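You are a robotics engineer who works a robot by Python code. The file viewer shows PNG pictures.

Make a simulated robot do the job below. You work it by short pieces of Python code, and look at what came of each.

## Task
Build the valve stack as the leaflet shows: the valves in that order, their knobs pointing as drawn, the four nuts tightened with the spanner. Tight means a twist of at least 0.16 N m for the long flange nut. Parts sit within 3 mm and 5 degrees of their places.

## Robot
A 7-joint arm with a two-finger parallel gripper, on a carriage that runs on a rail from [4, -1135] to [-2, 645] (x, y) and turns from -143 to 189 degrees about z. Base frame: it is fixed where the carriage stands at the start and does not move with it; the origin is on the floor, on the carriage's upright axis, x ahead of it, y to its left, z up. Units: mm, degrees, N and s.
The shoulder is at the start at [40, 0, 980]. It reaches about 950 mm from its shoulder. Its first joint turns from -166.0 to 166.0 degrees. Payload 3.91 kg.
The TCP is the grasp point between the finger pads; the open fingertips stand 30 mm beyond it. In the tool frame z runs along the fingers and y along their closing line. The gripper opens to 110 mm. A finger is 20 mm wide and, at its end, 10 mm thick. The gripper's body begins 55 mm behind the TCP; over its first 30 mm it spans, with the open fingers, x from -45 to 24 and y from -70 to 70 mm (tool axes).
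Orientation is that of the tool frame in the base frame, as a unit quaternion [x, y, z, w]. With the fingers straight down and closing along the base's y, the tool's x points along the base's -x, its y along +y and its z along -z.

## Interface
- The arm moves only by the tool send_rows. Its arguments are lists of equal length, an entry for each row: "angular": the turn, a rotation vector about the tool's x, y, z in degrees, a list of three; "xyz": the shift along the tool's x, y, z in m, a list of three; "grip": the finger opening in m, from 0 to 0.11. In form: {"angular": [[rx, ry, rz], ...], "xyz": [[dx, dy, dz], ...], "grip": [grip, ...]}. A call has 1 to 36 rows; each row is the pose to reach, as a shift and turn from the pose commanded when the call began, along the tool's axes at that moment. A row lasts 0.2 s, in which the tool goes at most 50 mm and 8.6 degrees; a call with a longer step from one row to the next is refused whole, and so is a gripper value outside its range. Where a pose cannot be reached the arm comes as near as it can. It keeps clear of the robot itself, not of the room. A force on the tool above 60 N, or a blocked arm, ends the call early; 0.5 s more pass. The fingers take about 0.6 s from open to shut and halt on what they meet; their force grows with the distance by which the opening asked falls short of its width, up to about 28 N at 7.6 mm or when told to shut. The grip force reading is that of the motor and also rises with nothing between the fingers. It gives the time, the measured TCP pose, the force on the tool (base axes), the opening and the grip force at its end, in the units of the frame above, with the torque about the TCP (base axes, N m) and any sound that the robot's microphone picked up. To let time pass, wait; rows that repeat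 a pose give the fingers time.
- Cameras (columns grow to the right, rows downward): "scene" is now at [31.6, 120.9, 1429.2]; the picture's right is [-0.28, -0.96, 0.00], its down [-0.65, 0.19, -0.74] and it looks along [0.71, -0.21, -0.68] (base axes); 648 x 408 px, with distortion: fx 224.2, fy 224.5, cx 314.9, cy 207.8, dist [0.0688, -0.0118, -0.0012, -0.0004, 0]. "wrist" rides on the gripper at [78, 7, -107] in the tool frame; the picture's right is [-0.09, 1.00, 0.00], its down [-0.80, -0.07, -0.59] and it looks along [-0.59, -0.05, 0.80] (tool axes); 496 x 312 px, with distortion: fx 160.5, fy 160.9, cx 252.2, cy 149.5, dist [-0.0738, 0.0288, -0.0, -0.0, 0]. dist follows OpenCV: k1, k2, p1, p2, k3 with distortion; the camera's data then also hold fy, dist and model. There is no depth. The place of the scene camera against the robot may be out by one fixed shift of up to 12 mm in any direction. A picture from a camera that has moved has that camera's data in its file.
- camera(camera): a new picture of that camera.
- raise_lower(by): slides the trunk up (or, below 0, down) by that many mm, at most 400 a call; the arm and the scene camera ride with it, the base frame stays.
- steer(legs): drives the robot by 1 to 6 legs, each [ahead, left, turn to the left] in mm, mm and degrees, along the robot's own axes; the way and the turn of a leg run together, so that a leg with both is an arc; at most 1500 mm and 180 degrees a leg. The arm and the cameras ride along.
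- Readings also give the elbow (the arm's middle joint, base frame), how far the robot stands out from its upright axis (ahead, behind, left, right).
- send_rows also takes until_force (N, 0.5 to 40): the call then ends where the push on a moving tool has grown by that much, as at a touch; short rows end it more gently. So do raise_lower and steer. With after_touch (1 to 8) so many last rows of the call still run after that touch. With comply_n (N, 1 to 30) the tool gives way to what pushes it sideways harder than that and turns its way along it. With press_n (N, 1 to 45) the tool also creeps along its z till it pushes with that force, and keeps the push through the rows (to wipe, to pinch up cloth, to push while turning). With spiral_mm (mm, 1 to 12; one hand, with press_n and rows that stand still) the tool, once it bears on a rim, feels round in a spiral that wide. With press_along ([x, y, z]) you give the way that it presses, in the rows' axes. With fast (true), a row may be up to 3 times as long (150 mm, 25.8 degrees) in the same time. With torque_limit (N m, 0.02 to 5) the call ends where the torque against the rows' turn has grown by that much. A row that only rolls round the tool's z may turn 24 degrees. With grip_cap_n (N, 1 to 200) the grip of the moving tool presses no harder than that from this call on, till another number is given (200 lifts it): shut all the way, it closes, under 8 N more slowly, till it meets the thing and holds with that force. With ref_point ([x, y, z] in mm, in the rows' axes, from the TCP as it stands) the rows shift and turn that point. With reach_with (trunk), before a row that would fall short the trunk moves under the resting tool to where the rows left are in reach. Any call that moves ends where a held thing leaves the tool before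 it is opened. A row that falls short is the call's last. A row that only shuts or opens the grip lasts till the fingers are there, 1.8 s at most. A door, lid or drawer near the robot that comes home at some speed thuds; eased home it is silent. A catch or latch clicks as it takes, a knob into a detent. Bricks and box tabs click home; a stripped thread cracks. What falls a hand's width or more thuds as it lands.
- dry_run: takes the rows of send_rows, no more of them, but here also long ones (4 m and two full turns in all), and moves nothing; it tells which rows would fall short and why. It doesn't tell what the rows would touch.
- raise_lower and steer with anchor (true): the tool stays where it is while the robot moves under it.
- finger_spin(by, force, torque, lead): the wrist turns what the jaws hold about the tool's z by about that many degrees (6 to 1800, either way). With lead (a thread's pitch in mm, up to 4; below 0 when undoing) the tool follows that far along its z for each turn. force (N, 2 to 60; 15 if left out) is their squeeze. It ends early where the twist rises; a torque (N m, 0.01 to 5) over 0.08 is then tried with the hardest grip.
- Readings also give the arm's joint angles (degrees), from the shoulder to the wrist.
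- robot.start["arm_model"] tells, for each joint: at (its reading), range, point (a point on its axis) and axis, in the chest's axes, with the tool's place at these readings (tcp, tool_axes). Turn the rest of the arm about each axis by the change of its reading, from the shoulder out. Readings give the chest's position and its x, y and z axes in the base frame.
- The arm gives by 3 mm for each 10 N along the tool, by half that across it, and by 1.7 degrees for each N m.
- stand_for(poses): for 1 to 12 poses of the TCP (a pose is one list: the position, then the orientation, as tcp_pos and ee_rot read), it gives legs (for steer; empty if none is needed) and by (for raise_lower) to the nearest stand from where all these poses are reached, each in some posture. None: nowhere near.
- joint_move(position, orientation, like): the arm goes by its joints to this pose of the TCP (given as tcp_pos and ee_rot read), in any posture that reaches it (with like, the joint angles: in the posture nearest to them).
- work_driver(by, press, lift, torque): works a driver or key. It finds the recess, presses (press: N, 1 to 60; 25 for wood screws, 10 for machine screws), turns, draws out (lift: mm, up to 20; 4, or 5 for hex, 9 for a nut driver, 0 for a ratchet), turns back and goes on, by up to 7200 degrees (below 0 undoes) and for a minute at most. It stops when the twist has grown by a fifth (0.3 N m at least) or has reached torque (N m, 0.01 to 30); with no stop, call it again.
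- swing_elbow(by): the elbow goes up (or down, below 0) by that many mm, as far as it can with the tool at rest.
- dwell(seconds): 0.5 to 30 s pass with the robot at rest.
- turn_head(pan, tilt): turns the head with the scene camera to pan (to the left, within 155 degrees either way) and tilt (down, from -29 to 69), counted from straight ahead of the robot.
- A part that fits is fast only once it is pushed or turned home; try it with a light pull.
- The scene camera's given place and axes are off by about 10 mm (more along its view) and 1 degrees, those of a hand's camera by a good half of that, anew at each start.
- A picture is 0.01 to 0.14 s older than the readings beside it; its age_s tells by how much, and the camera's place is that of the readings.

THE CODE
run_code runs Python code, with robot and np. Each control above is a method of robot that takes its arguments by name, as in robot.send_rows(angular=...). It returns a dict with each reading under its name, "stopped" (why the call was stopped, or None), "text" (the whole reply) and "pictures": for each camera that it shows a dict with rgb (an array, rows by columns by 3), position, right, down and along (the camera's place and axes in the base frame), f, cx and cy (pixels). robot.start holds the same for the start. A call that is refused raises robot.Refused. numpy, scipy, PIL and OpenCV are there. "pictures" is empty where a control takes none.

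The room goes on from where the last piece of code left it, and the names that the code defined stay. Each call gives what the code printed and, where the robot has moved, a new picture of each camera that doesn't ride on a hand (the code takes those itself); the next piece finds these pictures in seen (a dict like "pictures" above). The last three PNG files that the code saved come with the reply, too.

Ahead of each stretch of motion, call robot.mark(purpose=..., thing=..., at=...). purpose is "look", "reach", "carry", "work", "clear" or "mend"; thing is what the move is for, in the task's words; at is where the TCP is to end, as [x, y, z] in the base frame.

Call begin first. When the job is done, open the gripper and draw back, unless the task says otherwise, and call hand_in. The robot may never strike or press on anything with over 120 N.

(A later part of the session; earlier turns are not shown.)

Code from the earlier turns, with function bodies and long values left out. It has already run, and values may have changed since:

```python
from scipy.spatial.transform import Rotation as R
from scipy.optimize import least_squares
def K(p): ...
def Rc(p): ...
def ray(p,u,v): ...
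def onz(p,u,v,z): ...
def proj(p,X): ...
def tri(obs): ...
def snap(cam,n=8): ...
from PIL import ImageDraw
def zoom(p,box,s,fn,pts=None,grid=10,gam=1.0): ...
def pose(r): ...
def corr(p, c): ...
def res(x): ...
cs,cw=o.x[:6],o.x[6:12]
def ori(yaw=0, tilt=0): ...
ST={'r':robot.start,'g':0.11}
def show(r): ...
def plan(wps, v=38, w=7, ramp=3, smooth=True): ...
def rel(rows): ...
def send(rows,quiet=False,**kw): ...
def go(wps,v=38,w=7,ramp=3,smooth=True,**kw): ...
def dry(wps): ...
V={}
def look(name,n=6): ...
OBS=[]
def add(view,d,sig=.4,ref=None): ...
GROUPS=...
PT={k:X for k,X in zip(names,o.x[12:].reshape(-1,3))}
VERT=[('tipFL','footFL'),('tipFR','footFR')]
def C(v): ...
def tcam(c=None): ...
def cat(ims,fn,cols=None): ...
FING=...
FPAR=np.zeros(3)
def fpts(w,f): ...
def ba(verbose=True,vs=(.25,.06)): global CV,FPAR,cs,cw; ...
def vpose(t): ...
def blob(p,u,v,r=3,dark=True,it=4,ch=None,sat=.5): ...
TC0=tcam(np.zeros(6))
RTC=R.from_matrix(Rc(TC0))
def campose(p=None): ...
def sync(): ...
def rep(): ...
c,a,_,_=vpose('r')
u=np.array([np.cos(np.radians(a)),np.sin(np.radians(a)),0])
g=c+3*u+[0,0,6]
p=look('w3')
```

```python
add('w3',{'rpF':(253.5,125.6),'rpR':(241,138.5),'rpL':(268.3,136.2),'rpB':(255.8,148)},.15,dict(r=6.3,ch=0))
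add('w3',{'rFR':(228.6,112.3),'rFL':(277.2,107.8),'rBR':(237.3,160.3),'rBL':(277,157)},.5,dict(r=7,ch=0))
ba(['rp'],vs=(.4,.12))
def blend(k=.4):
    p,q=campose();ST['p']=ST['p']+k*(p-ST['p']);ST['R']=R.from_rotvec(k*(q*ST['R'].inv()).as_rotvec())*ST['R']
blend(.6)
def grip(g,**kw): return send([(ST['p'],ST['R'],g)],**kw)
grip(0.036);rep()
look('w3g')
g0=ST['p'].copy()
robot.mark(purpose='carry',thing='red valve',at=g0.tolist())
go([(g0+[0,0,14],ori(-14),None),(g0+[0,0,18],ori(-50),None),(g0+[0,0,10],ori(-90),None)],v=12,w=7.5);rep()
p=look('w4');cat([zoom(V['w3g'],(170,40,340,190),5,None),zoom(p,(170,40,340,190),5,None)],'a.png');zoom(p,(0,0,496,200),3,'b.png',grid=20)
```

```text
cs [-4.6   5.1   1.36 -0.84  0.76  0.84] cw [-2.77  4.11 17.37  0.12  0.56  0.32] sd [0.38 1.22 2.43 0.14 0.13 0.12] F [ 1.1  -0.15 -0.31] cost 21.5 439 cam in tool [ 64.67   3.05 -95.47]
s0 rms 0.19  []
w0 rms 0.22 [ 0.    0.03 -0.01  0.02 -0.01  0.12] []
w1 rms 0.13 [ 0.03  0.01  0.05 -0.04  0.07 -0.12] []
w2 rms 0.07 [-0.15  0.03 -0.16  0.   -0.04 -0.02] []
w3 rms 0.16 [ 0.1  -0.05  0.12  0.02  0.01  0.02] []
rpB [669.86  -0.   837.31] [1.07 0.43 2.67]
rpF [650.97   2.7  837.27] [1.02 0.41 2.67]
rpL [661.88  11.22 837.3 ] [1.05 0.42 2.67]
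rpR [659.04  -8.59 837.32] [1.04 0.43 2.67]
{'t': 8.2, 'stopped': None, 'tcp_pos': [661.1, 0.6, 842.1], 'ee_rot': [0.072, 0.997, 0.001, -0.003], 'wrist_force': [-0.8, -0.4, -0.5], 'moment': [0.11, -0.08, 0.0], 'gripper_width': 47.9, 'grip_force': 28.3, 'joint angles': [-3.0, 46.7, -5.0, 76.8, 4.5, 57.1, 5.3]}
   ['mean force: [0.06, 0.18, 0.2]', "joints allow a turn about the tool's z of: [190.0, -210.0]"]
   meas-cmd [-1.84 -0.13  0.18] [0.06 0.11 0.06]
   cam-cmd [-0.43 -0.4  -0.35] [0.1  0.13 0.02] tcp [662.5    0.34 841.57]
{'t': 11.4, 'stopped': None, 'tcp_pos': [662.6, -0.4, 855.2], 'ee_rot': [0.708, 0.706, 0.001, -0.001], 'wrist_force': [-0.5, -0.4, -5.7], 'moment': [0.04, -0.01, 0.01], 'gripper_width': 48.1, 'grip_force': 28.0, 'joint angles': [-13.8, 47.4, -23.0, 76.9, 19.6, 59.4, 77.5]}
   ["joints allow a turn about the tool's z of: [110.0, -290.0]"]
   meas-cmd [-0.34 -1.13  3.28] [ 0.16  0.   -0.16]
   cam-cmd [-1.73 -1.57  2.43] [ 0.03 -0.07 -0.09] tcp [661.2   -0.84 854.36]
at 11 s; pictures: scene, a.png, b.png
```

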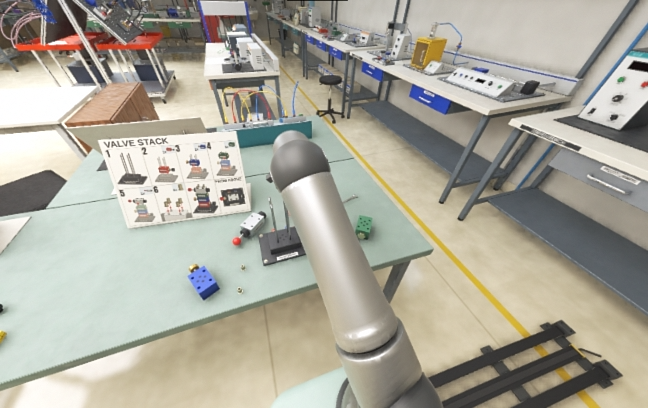

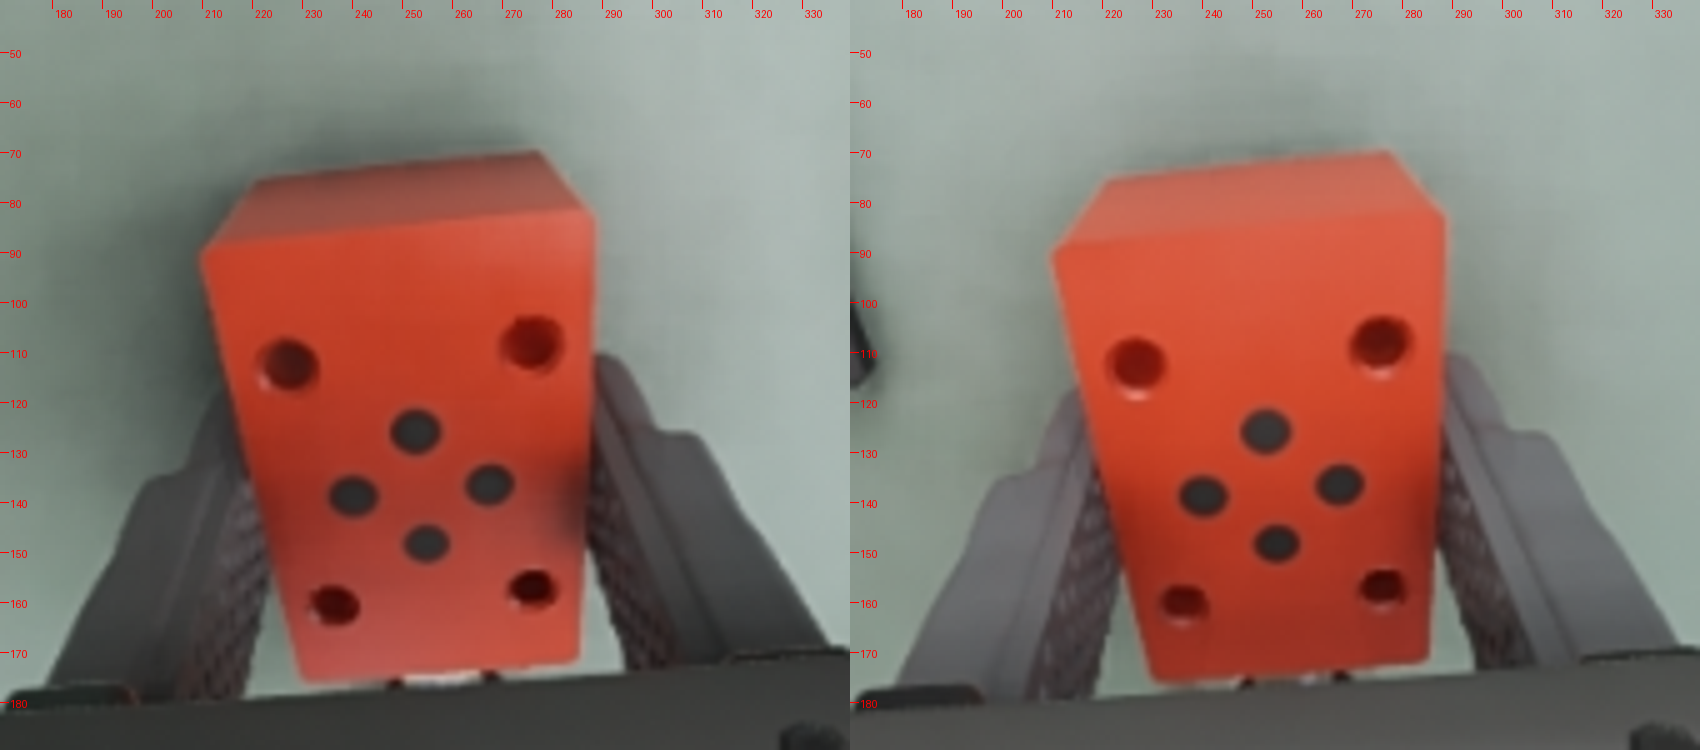

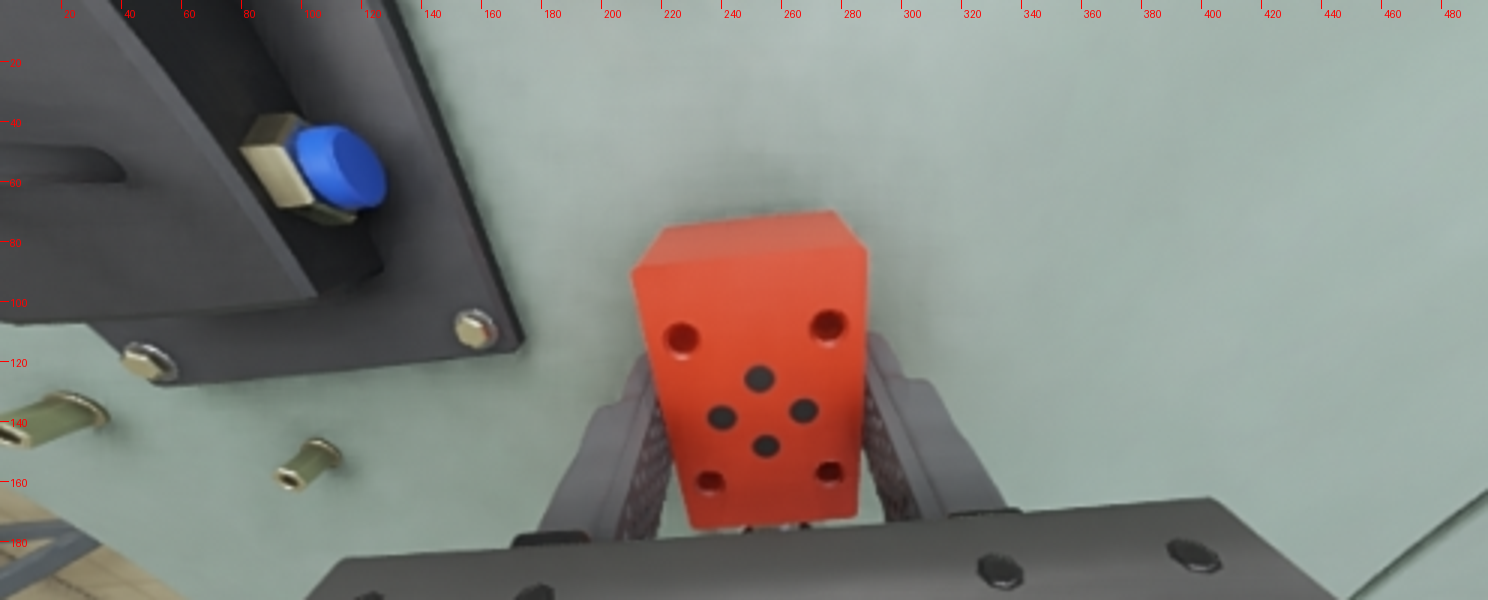

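```python
rep()
p0=ST['p'].copy()
go([(p0-[0,0,14.5],None,None)],v=5,ramp=1,until_force=3);rep()
p=look('w5');zoom(p,(0,0,496,200),3,'b.png',proj(corr(p,cw),[PT[k] for k in('scrBR','scrFR','n4','n3')]),grid=20)
```

```text
cam-cmd [-1.73 -1.57  2.43] [ 0.03 -0.07 -0.09] tcp [661.2   -0.84 854.36]
{'t': 13.0, 'stopped': "stopped in row 4: the force on the tool changed by as much as was asked; the commanded pose now lies on the row's line, as far along as the tool got", 'tcp_pos': [661.6, 1.3, 842.1], 'ee_rot': [0.707, 0.707, 0.001, -0.001], 'wrist_force': [-1.3, -0.2, -5.3], 'moment': [0.03, 0.01, 0.02], 'gripper_width': 48.1, 'grip_force': 27.8, 'joint angles': [-13.7, 48.4, -22.7, 77.3, 19.9, 58.2, 77.3]}
   ["joints allow a turn about the tool's z of: [110.0, -290.0]", "stopped in row 4: the force on the tool changed by as much as was asked; the commanded pose now lies on the row's line, as far along as the tool got"]
   meas-cmd [0. 0. 0.] [0. 0. 0.]
   cam-cmd [-0.26 -0.36 -0.44] [-0.14 -0.05  0.03] tcp [661.34   0.94 841.66]
at 13 s; pictures: scene, b.png
```

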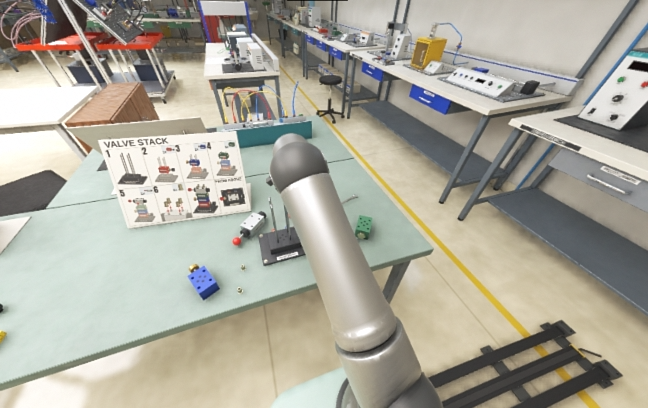

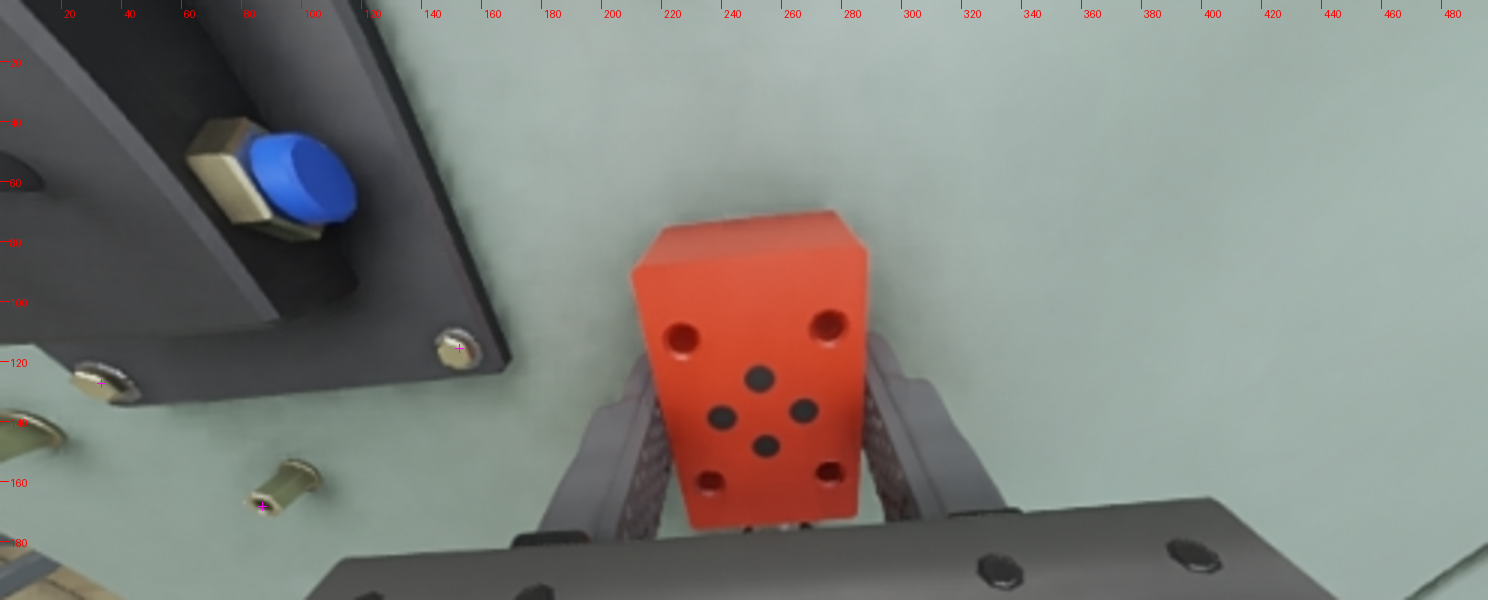

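```python
add('w5',{'n4':(87.3,167.7),'scrBR':(151.6,115.9)},.5)
add('w4',{'n4':(96,159.8),'scrBR':(157.7,109.2)},.6)
blend(.6)
pT,qT=campose(V['w3g']);cT=qT.inv().apply(vpose('r')[0]-pT);print('valve centre in tool',cT)
pp,qq=campose();cr=pp+qq.apply([cT[0],0,cT[2]]);print(cr)
robot.mark(purpose='reach',thing='red valve',at=(cr+[0,-26,-6]).tolist())
grip(0.064,quiet=True)
go([(cr+[0,-26,-6],ori(-90,50),None)],v=10,w=7.5);rep()
p=look('w6');zoom(p,(0,0,496,200),3,'b.png',proj(corr(p,cw),[PT[k] for k in('scrBR','scrFR','n4','n3','footFR','footFL','tipFR','tipBR')]+[cr]),grid=20)
zoom(p,(170,40,340,190),6,'a.png')
```

```text
valve centre in tool [2.45 1.05 4.32]
[661.34   3.39 837.34]
{'t': 16.0, 'stopped': None, 'tcp_pos': [661.1, -23.1, 832.0], 'ee_rot': [0.641, 0.643, 0.297, -0.296], 'wrist_force': [0.5, -0.1, -0.1], 'moment': [-0.01, -0.01, 0.01], 'gripper_width': 63.9, 'grip_force': 0.1, 'joint angles': [16.5, 57.0, 0.8, 70.7, 48.1, 76.6, 51.5]}
   ["joints allow a turn about the tool's z of: [130.0, -280.0]"]
   meas-cmd [-0.24 -0.49  0.66] [-0.42 -0.14  0.11]
   cam-cmd [-0.75 -0.88  0.01] [-0.4   0.05  0.16] tcp [660.59 -23.49 831.36]
at 16 s; pictures: scene, b.png, a.png
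```

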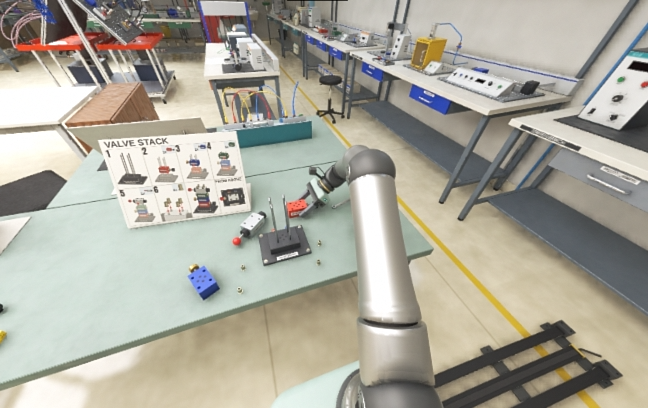

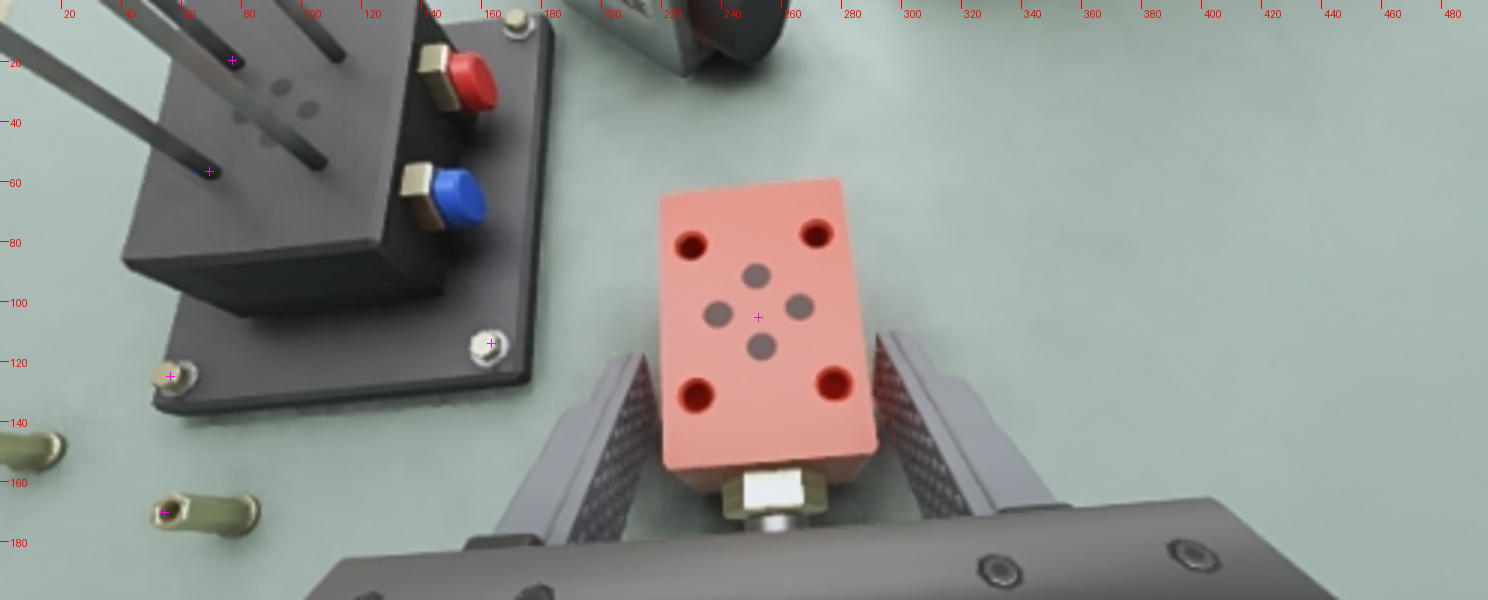

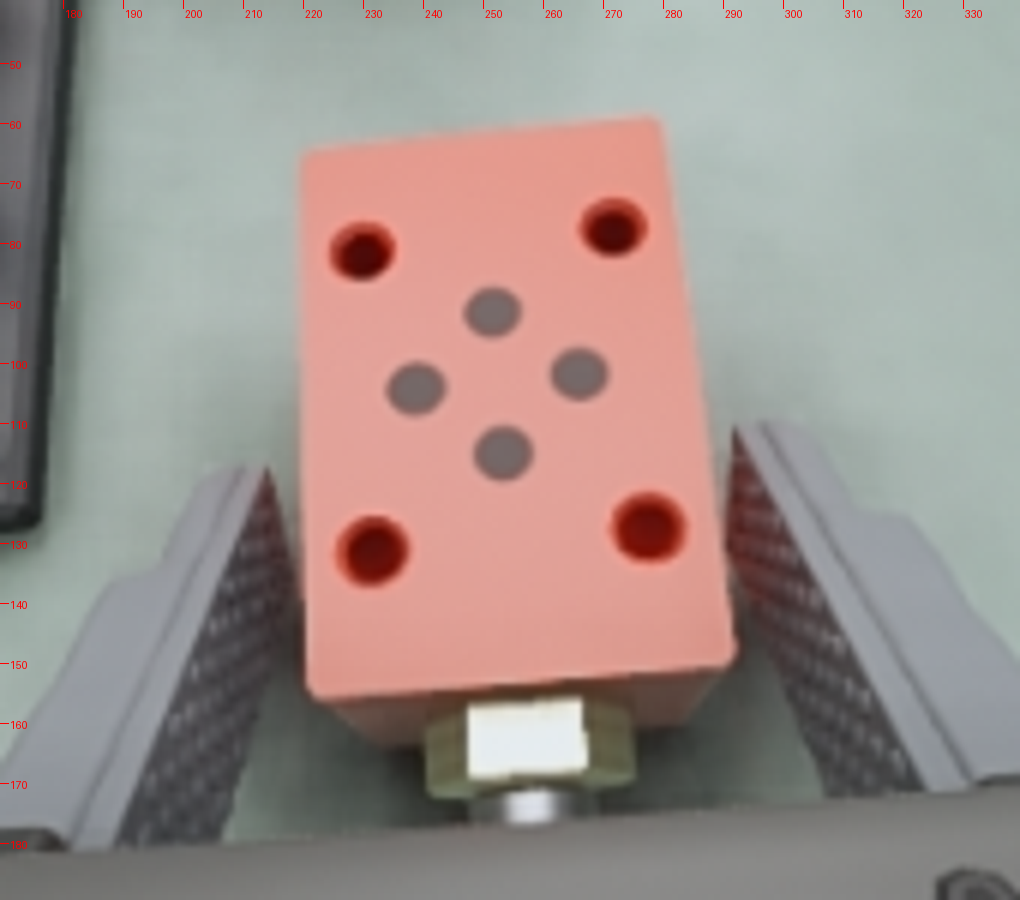

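```python
add('w5',{'qpF':(252.7,125.8),'qpR':(240.2,138.7),'qpL':(267.5,136.3),'qpB':(255,148.2)},.15,dict(r=6.3,ch=0))
add('w6',{'qpF':(251.5,91.3),'qpR':(238.8,104),'qpL':(266,101.6),'qpB':(253.3,114.8)},.15,dict(r=6.3,ch=0))
add('w6',{'scrBR':(162,114.6),'scrBL':(171.6,6.2),'scrFR':(55.5,125),'n4':(55.8,169.6),'footFR':(70,57),'footFL':(77.8,20.3),'footBR':(105.5,53.8),'footBL':(112.5,18)},.8)
add('w6',{'mpL':(93.3,28.5),'mpB':(102.4,35.8)},.3,dict(r=4.5))
add('w1',{'mpF':(303.7,71.9),'mpL':(307.8,76.1)},.3,dict(r=2.2))
add('w1',{'footBR':(294.3,85.3)},.6)
GROUPS[3]+=['qpF','qpR','qpL','qpB'];GROUPS[6]+=['footBR','footBL','mpL','mpB','mpF']
VERT+=[('tipBR','footBR'),('tipBL','footBL')]
FING.append((63.9,[(214.1,116.8),(218.6,136.2),(292,110.5),(290.6,130.5)]))
ba(['q','foot','tip','mp','n'],vs=(.4,.12))
blend(.5)
grip(0.036);rep()
p=look('w6g')
```

```text
cs [-5.73  5.38 -1.39 -0.78  0.83  0.7 ] cw [-2.79  4.23 15.52  0.13  0.56  0.27] sd [0.32 0.59 1.   0.13 0.11 0.1 ] F [ 2.64  0.31 -0.19] cost 27.9 555 cam in tool [ 65.67   3.12 -97.03]
s0 rms 0.2  []
w0 rms 0.24 [ 0.07  0.08  0.05 -0.02 -0.01  0.11] []
w1 rms 0.14 [ 0.05  0.04 -0.1  -0.04  0.08 -0.15] []
w2 rms 0.08 [-0.19 -0.06 -0.19  0.04 -0.05 -0.02] []
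w3 rms 0.16 [ 0.01 -0.08  0.03  0.02 -0.    0.02] []
w4 rms 0.11 [ 0.06 -0.11  0.04  0.03  0.02  0.03] []
w5 rms 0.13 [ 0.11 -0.04  0.12 -0.01  0.01 -0.07] []
w6 rms 0.18 [-0.03 -0.   -0.06  0.03  0.01  0.05] []
footBL [535.42 106.53 839.78] [0.9  0.98 0.97]
footBR [534.89  66.04 839.78] [0.82 0.81 0.96]
footFL [502.64 106.95 839.75] [0.75 0.73 0.96]
footFR [502.84  66.25 839.76] [0.74 0.66 0.95]
mpB [528.65  86.09 839.79] [0.73 0.76 0.97]
mpF [509.06  86.78 839.79] [0.87 0.82 0.97]
mpL [519.04  95.39 839.85] [0.68 0.67 0.95]
n1 [391.4  239.94 818.03] [1.55 1.81 1.01]
n2 [463.96 225.64 818.04] [1.18 1.38 1.01]
n3 [411.1   -3.18 818.03] [1.07 1.1  1.01]
n4 [482.81 -29.95 818.01] [0.98 0.58 0.98]
qpB [661.61  -5.14 839.64] [0.33 0.47 0.72]
qpF [661.52  13.94 839.55] [0.33 0.47 0.72]
qpL [671.45   4.41 839.63] [0.34 0.48 0.72]
qpR [651.57   4.26 839.64] [0.33 0.46 0.72]
tipBL [ 535.4   106.52 1007.67] [0.93 0.99 1.1 ]
tipBR [ 534.88   66.03 1007.68] [0.85 0.83 1.1 ]
tipFL [ 502.6   106.99 1007.72] [0.76 0.73 1.09]
tipFR [ 502.81   66.32 1007.7 ] [0.74 0.66 1.09]
{'t': 16.5, 'stopped': None, 'tcp_pos': [661.2, -23.1, 832.0], 'ee_rot': [0.641, 0.642, 0.296, -0.297], 'wrist_force': [0.1, 0.1, 0.5], 'moment': [-0.04, 0.07, 0.06], 'gripper_width': 47.9, 'grip_force': 28.0, 'joint angles': [16.5, 57.0, 0.7, 70.6, 48.1, 76.7, 51.6]}
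   ['mean force: [-0.01, 0.25, -0.21]', "joints allow a turn about the tool's z of: [130.0, -280.0]"]
   meas-cmd [ 0.23 -0.05  0.65] [-0.19  0.01  0.03]
   cam-cmd [-0.28 -0.51  0.03] [-0.19  0.11  0.09] tcp [660.69 -23.56 831.38]
at 17 s; pictures: scene
```

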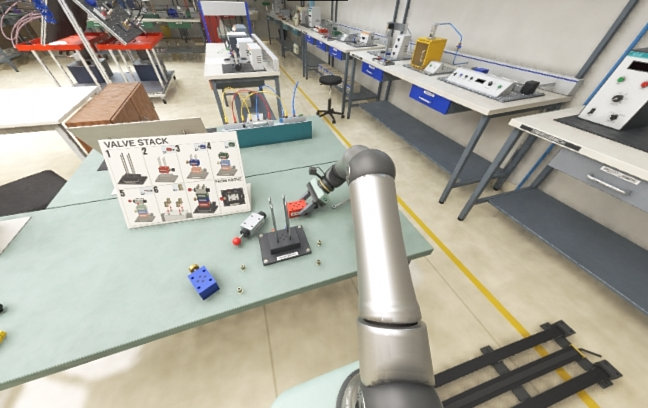

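```python
robot.mark(purpose='carry',thing='red valve',at=[519,58.5,872])
q=ST['R']
go([((660,-23,900),q,None),((640,-8,1020),q,None),((588,24,1060),q,None)],v=36);rep()
p=look('w7');pc=corr(p,cw)
zoom(p,(130,20,330,180),7,'a.png',proj(pc,[PT[k+j] for k in('tip','foot') for j in('FL','FR','BL','BR')]))
for v in('w6','w6g','w7'):
    print(v,[blob(V[v],*x,r=6.3,ch=0) for x in[(251.5,91.3),(238.8,104),(266,101.6),(253.3,114.8)]],[blob(V[v],*x,r=7.3,ch=1) for x in[(229.8,81),(271.7,77),(231.5,131),(277.5,127.2)]])
```

```text
{'t': 18.4, 'stopped': 'stopped in row 8: the held thing left the tool; the commanded pose is now the measured one', 'tcp_pos': [646.1, -13.0, 1003.7], 'ee_rot': [0.64, 0.643, 0.299, -0.297], 'wrist_force': [-0.5, 1.0, 0.6], 'moment': [-0.05, -0.1, 0.0], 'gripper_width': 35.8, 'grip_force': 0.0, 'joint angles': [16.4, 42.0, 1.0, 70.3, 46.9, 86.6, 63.2]}
   ["joints allow a turn about the tool's z of: [110.0, -290.0]", 'stopped in row 8: the held thing left the tool; the commanded pose is now the measured one']
   meas-cmd [0. 0. 0.] [0. 0. 0.]
   cam-cmd [-0.14  0.39 -0.34] [ 0.02  0.03 -0.1 ] tcp [ 645.96  -12.61 1003.36]
w6 [(251.65, 91.61), (238.92, 104.38), (266.1, 101.89), (253.43, 115.1)] [(229.95, 81.53), (271.76, 77.54), (231.67, 131.42), (277.7, 127.55)]
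w6g [(250.29, 91.76), (237.53, 104.54), (264.71, 102.01), (252.07, 115.22)] [(228.69, 81.68), (270.48, 77.62), (230.2, 131.57), (276.25, 127.67)]
w7 [(256.34, 98.44), (243.36, 98.08), (259.74, 98.65), (255.65, 101.11)] [(231.49, 89.0), (283.57, 75.93), (229.76, 134.06), (278.03, 130.71)]
at 18 s; pictures: scene, a.png
```

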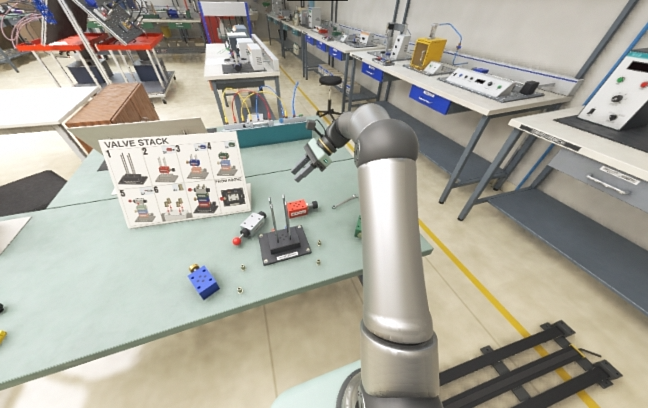

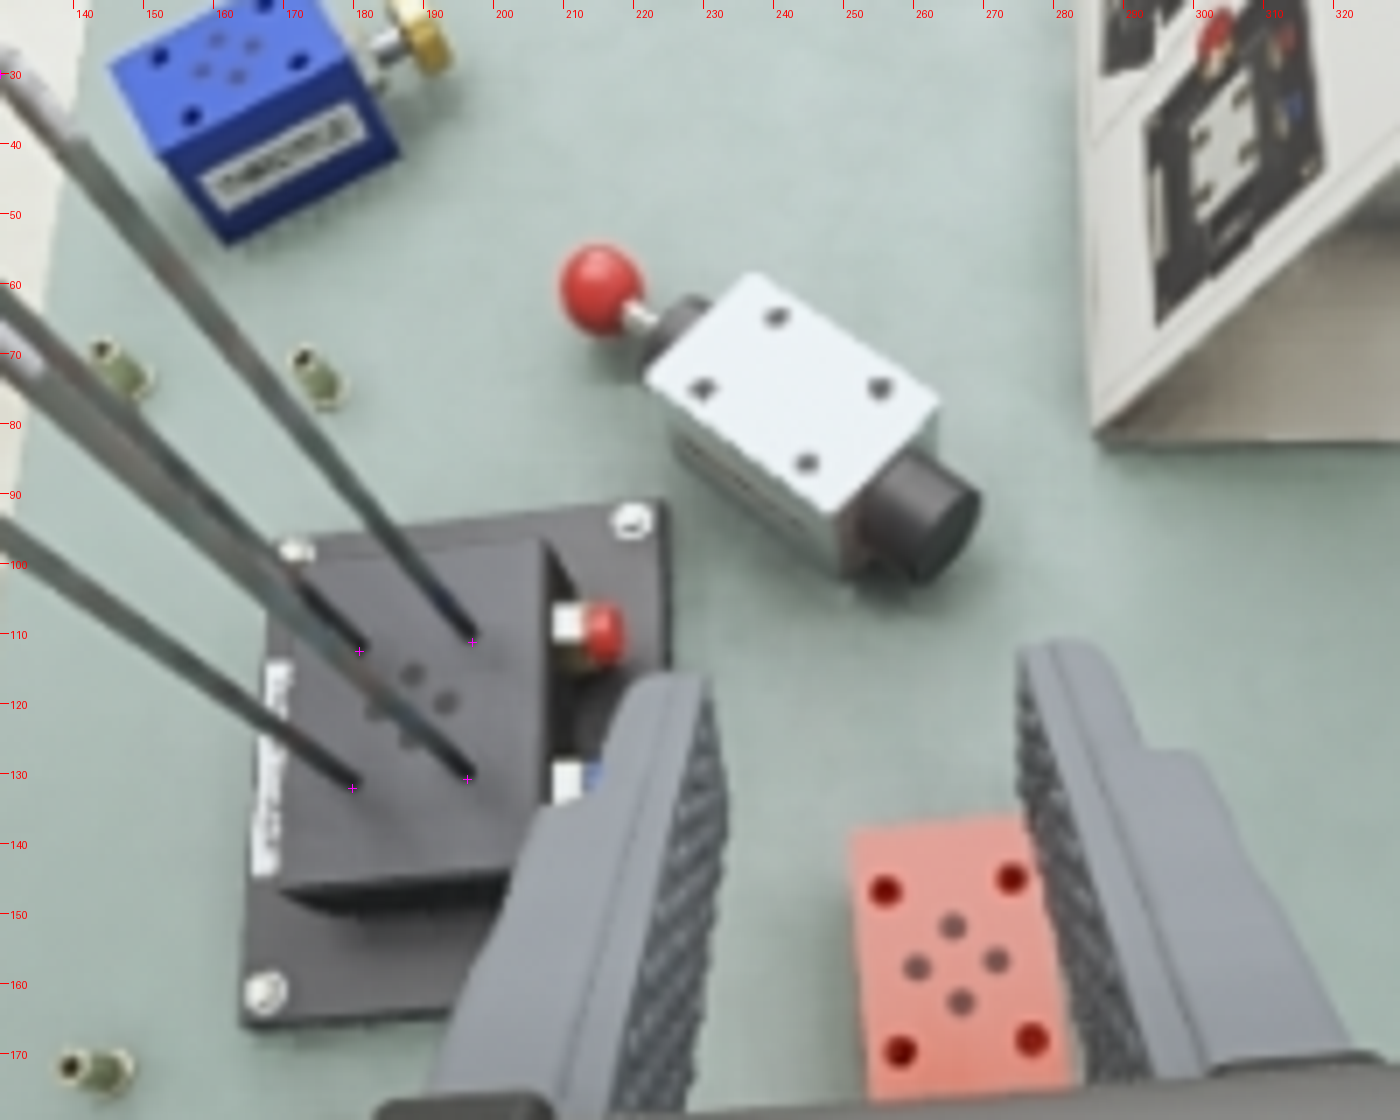

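```python
p=V['w7'];pc=corr(p,cw)
print(ST['r']['text'])
uv=[blob(p,*x,r=3,ch=0) for x in[(265.7,151.8),(260.5,157.7),(271.8,156.6),(266.8,162.6)]]+[blob(p,*x,r=3.6,ch=1) for x in[(256,146.6),(274,144.8),(258.2,169.5),(276.8,167.8)]]
Q=np.array([onz(pc,*x,839.6) for x in uv]);print(Q,Q.mean(0))
zoom(p,(0,0,496,200),3,'b.png',grid=20)
zoom(p,(50,0,170,110),9,'a.png',proj(pc,[PT['tip'+j] for j in('FL','FR','BL','BR')]))
S2=snap('scene',4);zoom(S2,(270,130,360,230),10,'c.png')
```

```text
t: 18.4
tcp_pos: [646.1, -13.0, 1003.7]
ee_rot: [0.64, 0.643, 0.299, -0.297]
wrist_force: [-0.5, 1.0, 0.6]
moment: [-0.05, -0.1, 0.0]
gripper_width: 35.8
grip_force: 0.0
joint angles: [16.4, 42.0, 1.0, 70.3, 46.9, 86.6, 63.2]
elbow: [310.1, -77.5, 1237.1]
joints allow a turn about the tool's z of: [110.0, -290.0]
trunk travel left (down, up): [-425.0, 165.0]
robot x, y, heading: [-0.6, -0.9, 0.0]
stands out: [701.0, 209.0, 855.0, 1346.0]
chest position: [-0.0, 0.2, 980.9]
chest axes: [[1.0, 0.0, 0.0015], [0.0, 1.0, -0.0004], [-0.0015, 0.0004, 1.0]]
head pan, tilt: [-16.3, 42.5]
stopped in row 8: the held thing left the tool; the commanded pose is now the measured one
[[661.03  16.24 839.6 ]
 [651.4    6.47 839.6 ]
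 [671.17   6.84 839.6 ]
 [661.59  -3.07 839.6 ]
 [644.85  26.62 839.6 ]
 [677.24  27.52 839.6 ]
 [645.78 -14.23 839.6 ]
 [678.09 -13.53 839.6 ]] [661.39   6.61 839.6 ]
at 18 s; pictures: b.png, a.png, c.png
```

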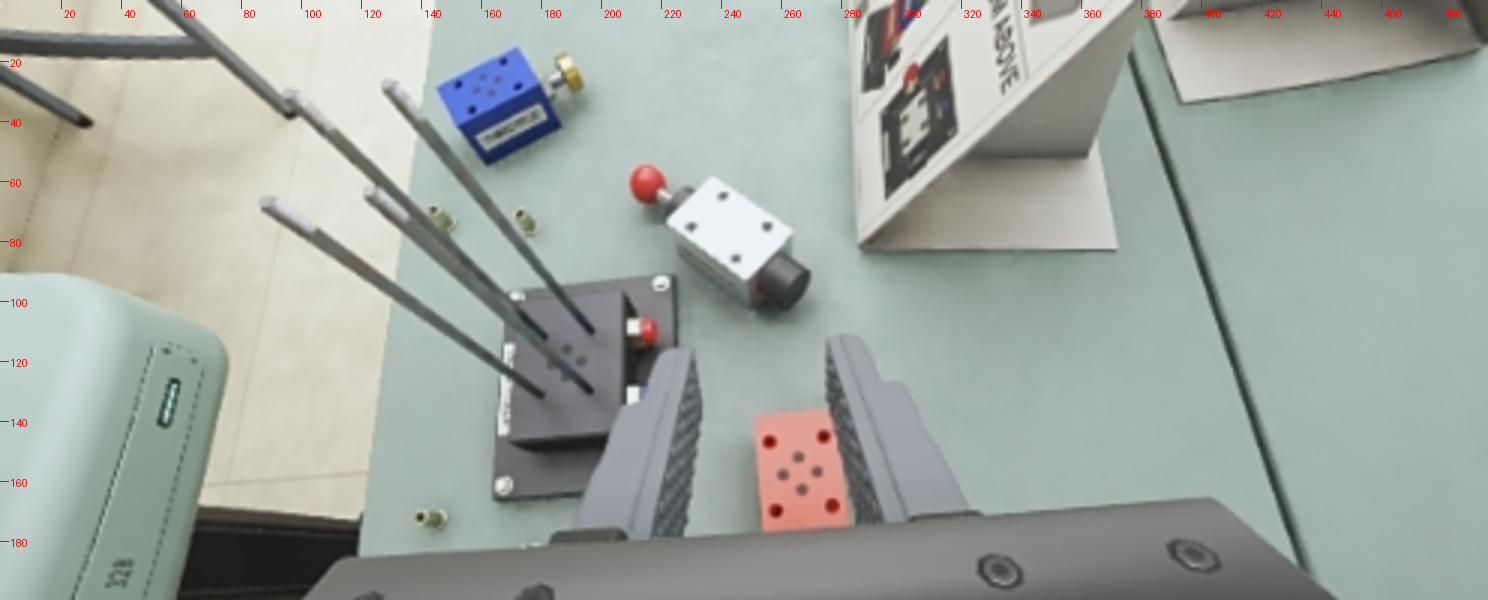

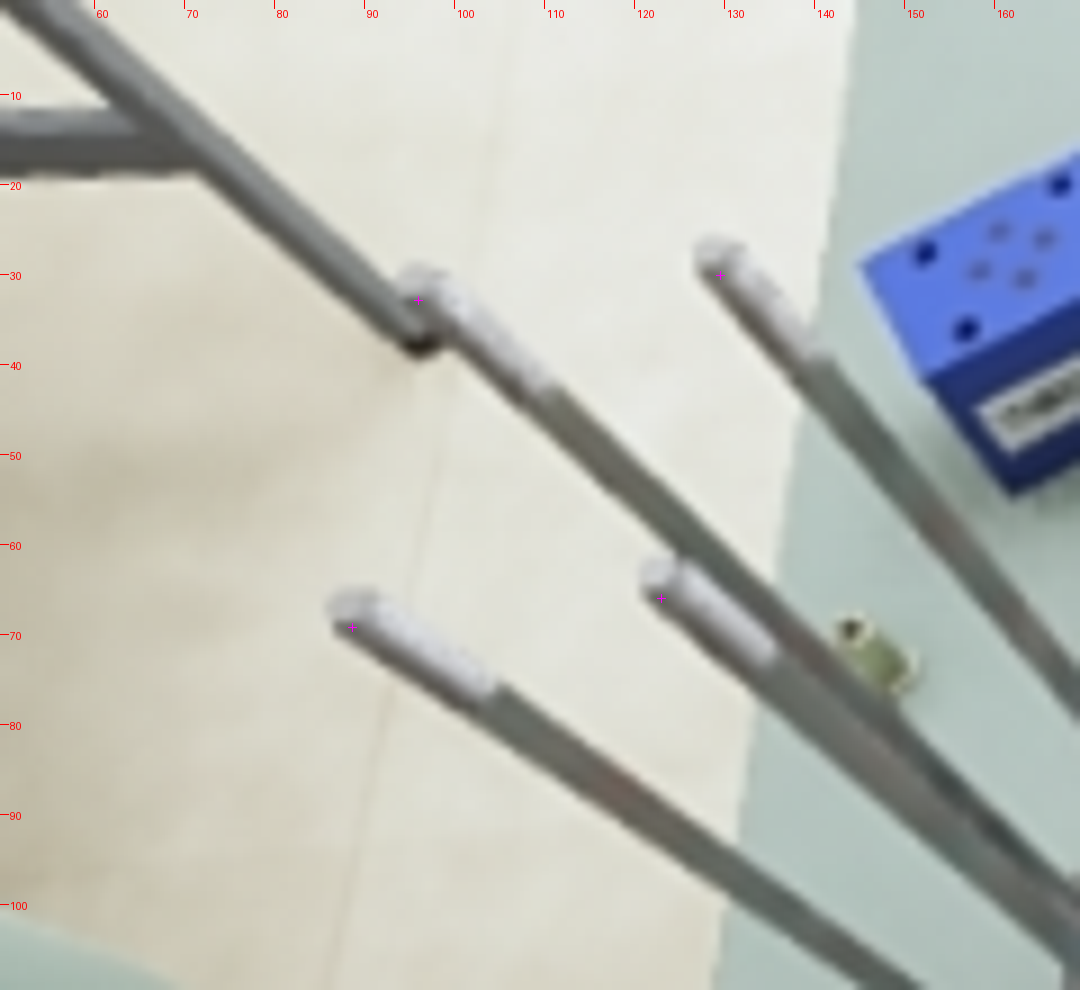

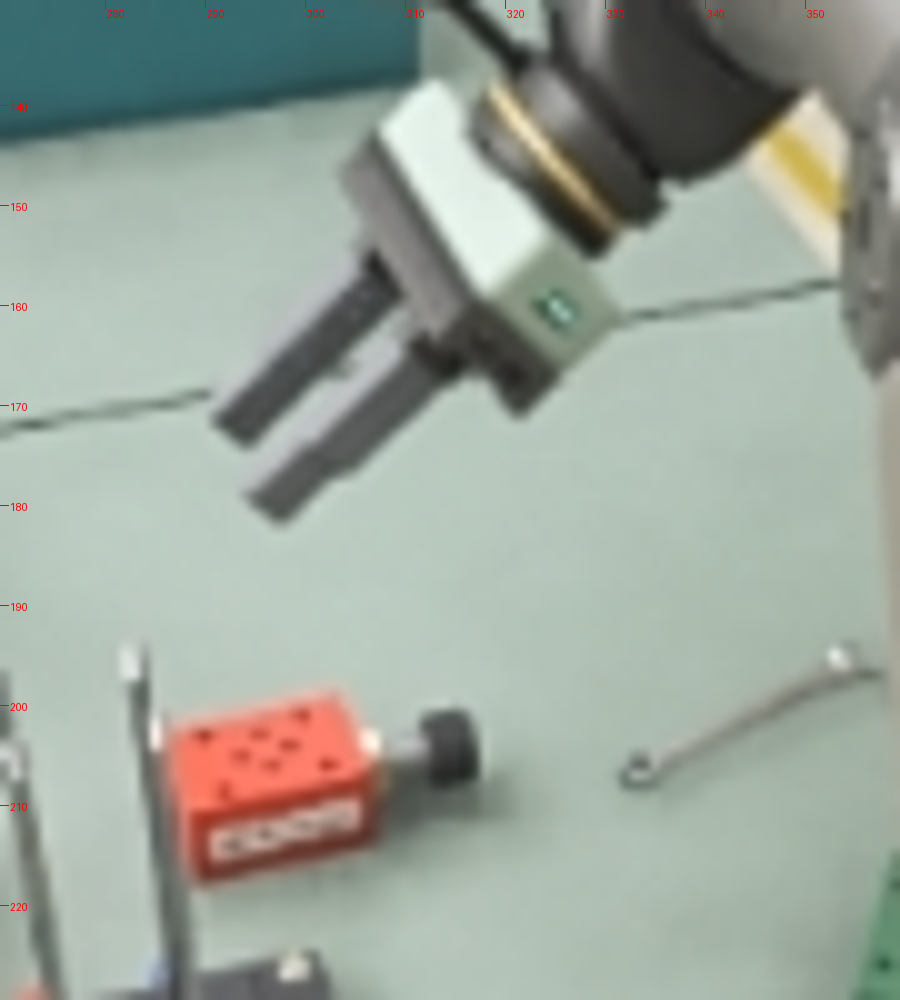

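```python
add('w7',{'tipFL':(96.0,31.2),'tipBL':(128.9,28.2),'tipFR':(88.2,67.3),'tipBR':(122.6,63.6)},.6)
add('w7',{'footFL':(180.8,111.8),'footBL':(196.6,110.2),'footFR':(179.8,131),'footBR':(196.1,129.7),'n1':(144,69.4),'n2':(172.7,70.6),'n4':(139.5,171.8)},.6)
add('w7',{'mpL':(188.5,115.8),'mpB':(193.2,119.8)},.2,dict(r=2.4))
add('w7',{'scrBL':(219.7,93.8),'scrFR':(167.3,161.3)},.5)
add('w7',{'bFL':(152.3,27.6),'bFR':(156.8,36.1),'bBR':(172.1,28.3),'bBL':(167.2,20.1)},.25,dict(r=2.2))
add('w7',{'wh1':(230,75),'wh2':(244.8,85.5),'wh3':(255.2,74.8),'wh4':(240.5,64.7)},.2,dict(r=2.6))
add('w7',{'ball':(215.4,60.7)},.6)
FING.append((35.8,[(229.6,115.5),(233.6,135),(274.8,111.9),(274.9,131.6)]))
ba(['foot','tip','mp','n','b','wh'],vs=(.4,.12))
V['s2']=S2
pp,qq=campose()
def box(x,y,z):return [pp+qq.apply((a,b,c)) for a in x for b in y for c in z]
im=zoom(S2,(280,105,360,195),11,None,gam=.7);d=ImageDraw.Draw(im)
for bx,col in((box((-45,24),(-70,70),(-55,-85)),'red'),(box((-10,10),(18,28),(30,-55)),'yellow'),(box((-10,10),(-18,-28),(30,-55)),'yellow'),(box((63,93),(-8,22),(-100,-130)),'cyan')):
    uv=(proj(C('s2'),bx)-[280,105]+.5)*11
    for i in range(8):
        for b in(1,2,4):
            if not i&b:d.line([*uv[i],*uv[i|b]],fill=col)
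im.save('a.png')
```

```text
cs [-5.19  5.2  -3.26 -0.75  0.79  0.66] cw [-2.53  4.74 14.16  0.11  0.49  0.22] sd [0.26 0.51 0.76 0.11 0.09 0.1 ] F [ 3.05 -0.41 -0.16] cost 180.3 617 cam in tool [ 66.04   3.41 -98.43]
s0 rms 0.21  []
w0 rms 0.26 [ 0.04  0.07 -0.03 -0.01  0.02  0.12] []
w1 rms 0.15 [ 0.19 -0.08  0.05 -0.03  0.09 -0.14] []
w2 rms 0.1 [-0.19 -0.06 -0.25  0.05 -0.01 -0.06] []
w3 rms 0.15 [-0.04 -0.2   0.06  0.04 -0.01  0.01] []
w4 rms 0.17 [ 0.04 -0.12  0.02  0.03  0.01  0.04] []
w5 rms 0.13 [ 0.16  0.01  0.07 -0.01  0.   -0.04] []
w6 rms 0.25 [-0.09 -0.42 -0.1   0.09  0.02  0.12] []
w7 rms 5.11 [ 0.21  0.5  -0.09 -0.06  0.02 -0.09] [('n4', [33.3, 11.9])]
bBL [451.48 357.13 839.79] [0.85 1.23 1.16]
bBR [465.98 328.52 839.79] [0.82 1.15 1.16]
bFL [415.54 338.53 839.77] [0.95 1.23 1.16]
bFR [430.38 310.   839.79] [0.91 1.15 1.16]
ball [565.17 238.17 821.55] [1.12 1.71 2.06]
blkFL [482.49 133.92 840.88] [1.1  1.17 0.87]
blkFR [482.32  37.59 840.87] [1.1  1.12 0.87]
footBL [534.78 106.88 840.87] [0.67 0.73 0.87]
footBR [534.52  66.45 840.86] [0.61 0.63 0.86]
footFL [502.28 107.07 840.87] [0.61 0.62 0.86]
footFR [502.38  66.43 840.86] [0.6  0.57 0.86]
mpB [528.21  86.65 840.85] [0.56 0.6  0.87]
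mpF [508.71  86.85 840.88] [0.79 0.8  0.87]
mpL [518.45  95.8  840.94] [0.55 0.56 0.86]
n1 [391.14 240.   818.93] [1.14 1.4  0.93]
n2 [463.83 226.01 818.94] [0.96 1.18 0.93]
n3 [410.71  -3.14 818.94] [0.99 1.08 0.93]
n4 [481.83 -29.86 818.94] [0.85 0.57 0.9 ]
tipBL [ 534.75  106.85 1008.83] [0.66 0.72 0.8 ]
tipBR [ 534.51   66.48 1008.85] [0.61 0.63 0.79]
tipFL [ 502.26  107.11 1008.83] [0.6  0.6  0.79]
tipFR [ 502.35   66.48 1008.87] [0.59 0.55 0.79]
wh1 [601.64 180.19 840.15] [0.63 1.08 1.23]
wh2 [630.98 151.73 840.14] [0.52 0.9  1.23]
wh3 [653.53 174.73 840.16] [0.58 1.01 1.23]
wh4 [624.58 203.11 840.15] [0.58 1.13 1.23]
at 18 s; pictures: a.png
```

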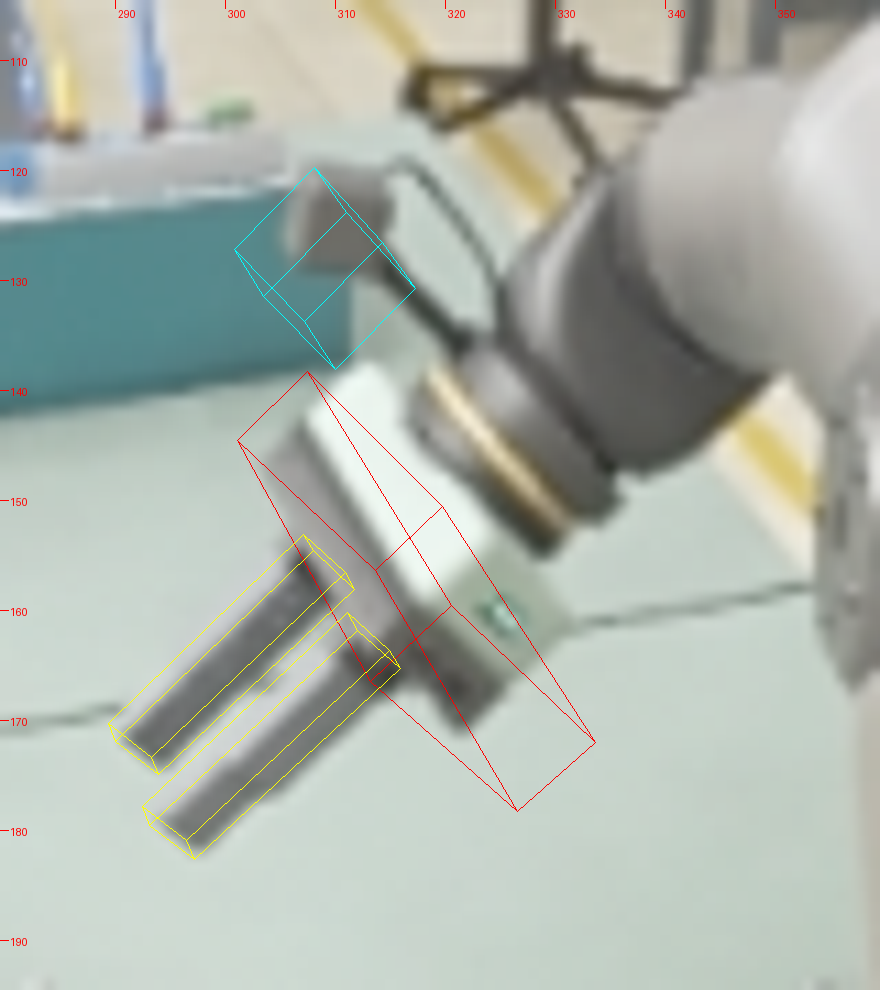

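```python
OBS[:]=[(a,'n3',u,v,s) if (a=='w7' and b=='n4') else (a,b,u,v,s) for a,b,u,v,s in OBS]
ba(['tip','qp'],vs=(.4,.12))
zt=PT['qpB'][2]
Q=np.array([onz(C('w7'),*x,zt) for x in uv]) if False else np.array([onz(C('w7'),*x,zt) for x in [blob(V['w7'],*x,r=3.6,ch=1) for x in[(256,146.6),(274,144.8),(258.2,169.5),(276.8,167.8)]]])
cr=Q.mean(0);print(cr)
yaw=-88.6;ax=np.array([np.cos(np.radians(yaw)),np.sin(np.radians(yaw)),0])
g=cr+17*ax+[0,0,-7]
robot.mark(purpose='mend',thing='red valve',at=g.tolist())
blend(.5)
go([(g+[0,-8,60],ori(yaw,50),0.068),(g+[0,0,12],ori(yaw,50),None)],v=30,quiet=True);rep();blend(.5)
go([(g,ori(yaw,50),None)],v=5,ramp=1,until_force=4);rep()
p=look('w8');zoom(p,(170,40,340,190),6,'a.png',proj(corr(p,cw),Q))
```

```text
cs [-5.44  5.03 -3.33 -0.76  0.81  0.67] cw [-2.59  4.76 14.35  0.13  0.52  0.23] sd [0.26 0.5  0.75 0.11 0.09 0.1 ] F [ 2.95 -0.41 -0.17] cost 36.3 617 cam in tool [ 65.92   3.34 -98.29]
s0 rms 0.21  []
w0 rms 0.27 [ 0.05  0.07 -0.02 -0.02  0.01  0.11] []
w1 rms 0.15 [ 0.2  -0.06 -0.01 -0.04  0.08 -0.13] []
w2 rms 0.09 [-0.2  -0.06 -0.26  0.05 -0.   -0.07] []
w3 rms 0.15 [-0.   -0.19  0.05  0.04 -0.    0.01] []
w4 rms 0.13 [ 0.07 -0.1   0.06  0.03  0.03  0.03] []
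w5 rms 0.11 [ 0.17  0.01  0.11 -0.02  0.03 -0.05] []
w6 rms 0.21 [-0.03 -0.39 -0.14  0.11  0.01  0.11] []
w7 rms 0.13 [ 0.13  0.46 -0.04 -0.07 -0.   -0.05] []
qpB [661.8   -5.24 840.51] [0.31 0.43 0.65]
qpF [661.71  13.92 840.43] [0.31 0.42 0.64]
qpL [671.68   4.34 840.5 ] [0.32 0.44 0.64]
qpR [651.73   4.2  840.52] [0.31 0.42 0.64]
tipBL [ 534.8   106.97 1008.74] [0.66 0.72 0.79]
tipBR [ 534.54   66.59 1008.77] [0.61 0.63 0.79]
tipFL [ 502.35  107.21 1008.75] [0.6  0.6  0.78]
tipFR [ 502.42   66.58 1008.79] [0.58 0.55 0.78]
[661.58   5.06 840.51]
   cam-cmd [ 1.04 -1.63 -3.3 ] [-0.11  0.02 -0.28] tcp [663.04 -13.57 842.21]
{'t': 21.4, 'stopped': None, 'tcp_pos': [661.8, -12.1, 832.8], 'ee_rot': [0.634, 0.648, 0.295, -0.302], 'wrist_force': [-0.5, -0.8, 0.2], 'moment': [-0.02, -0.02, -0.02], 'gripper_width': 68.0, 'grip_force': 0.1, 'joint angles': [16.3, 56.9, 2.2, 70.8, 47.3, 76.2, 51.9]}
   ["joints allow a turn about the tool's z of: [130.0, -280.0]"]
   meas-cmd [-0.2  -0.16 -0.71] [-0.06  0.03 -0.13]
   cam-cmd [-0.27  0.4  -1.09] [-0.1   0.06 -0.27] tcp [661.73 -11.54 832.42]
at 21 s; pictures: scene, a.png
```

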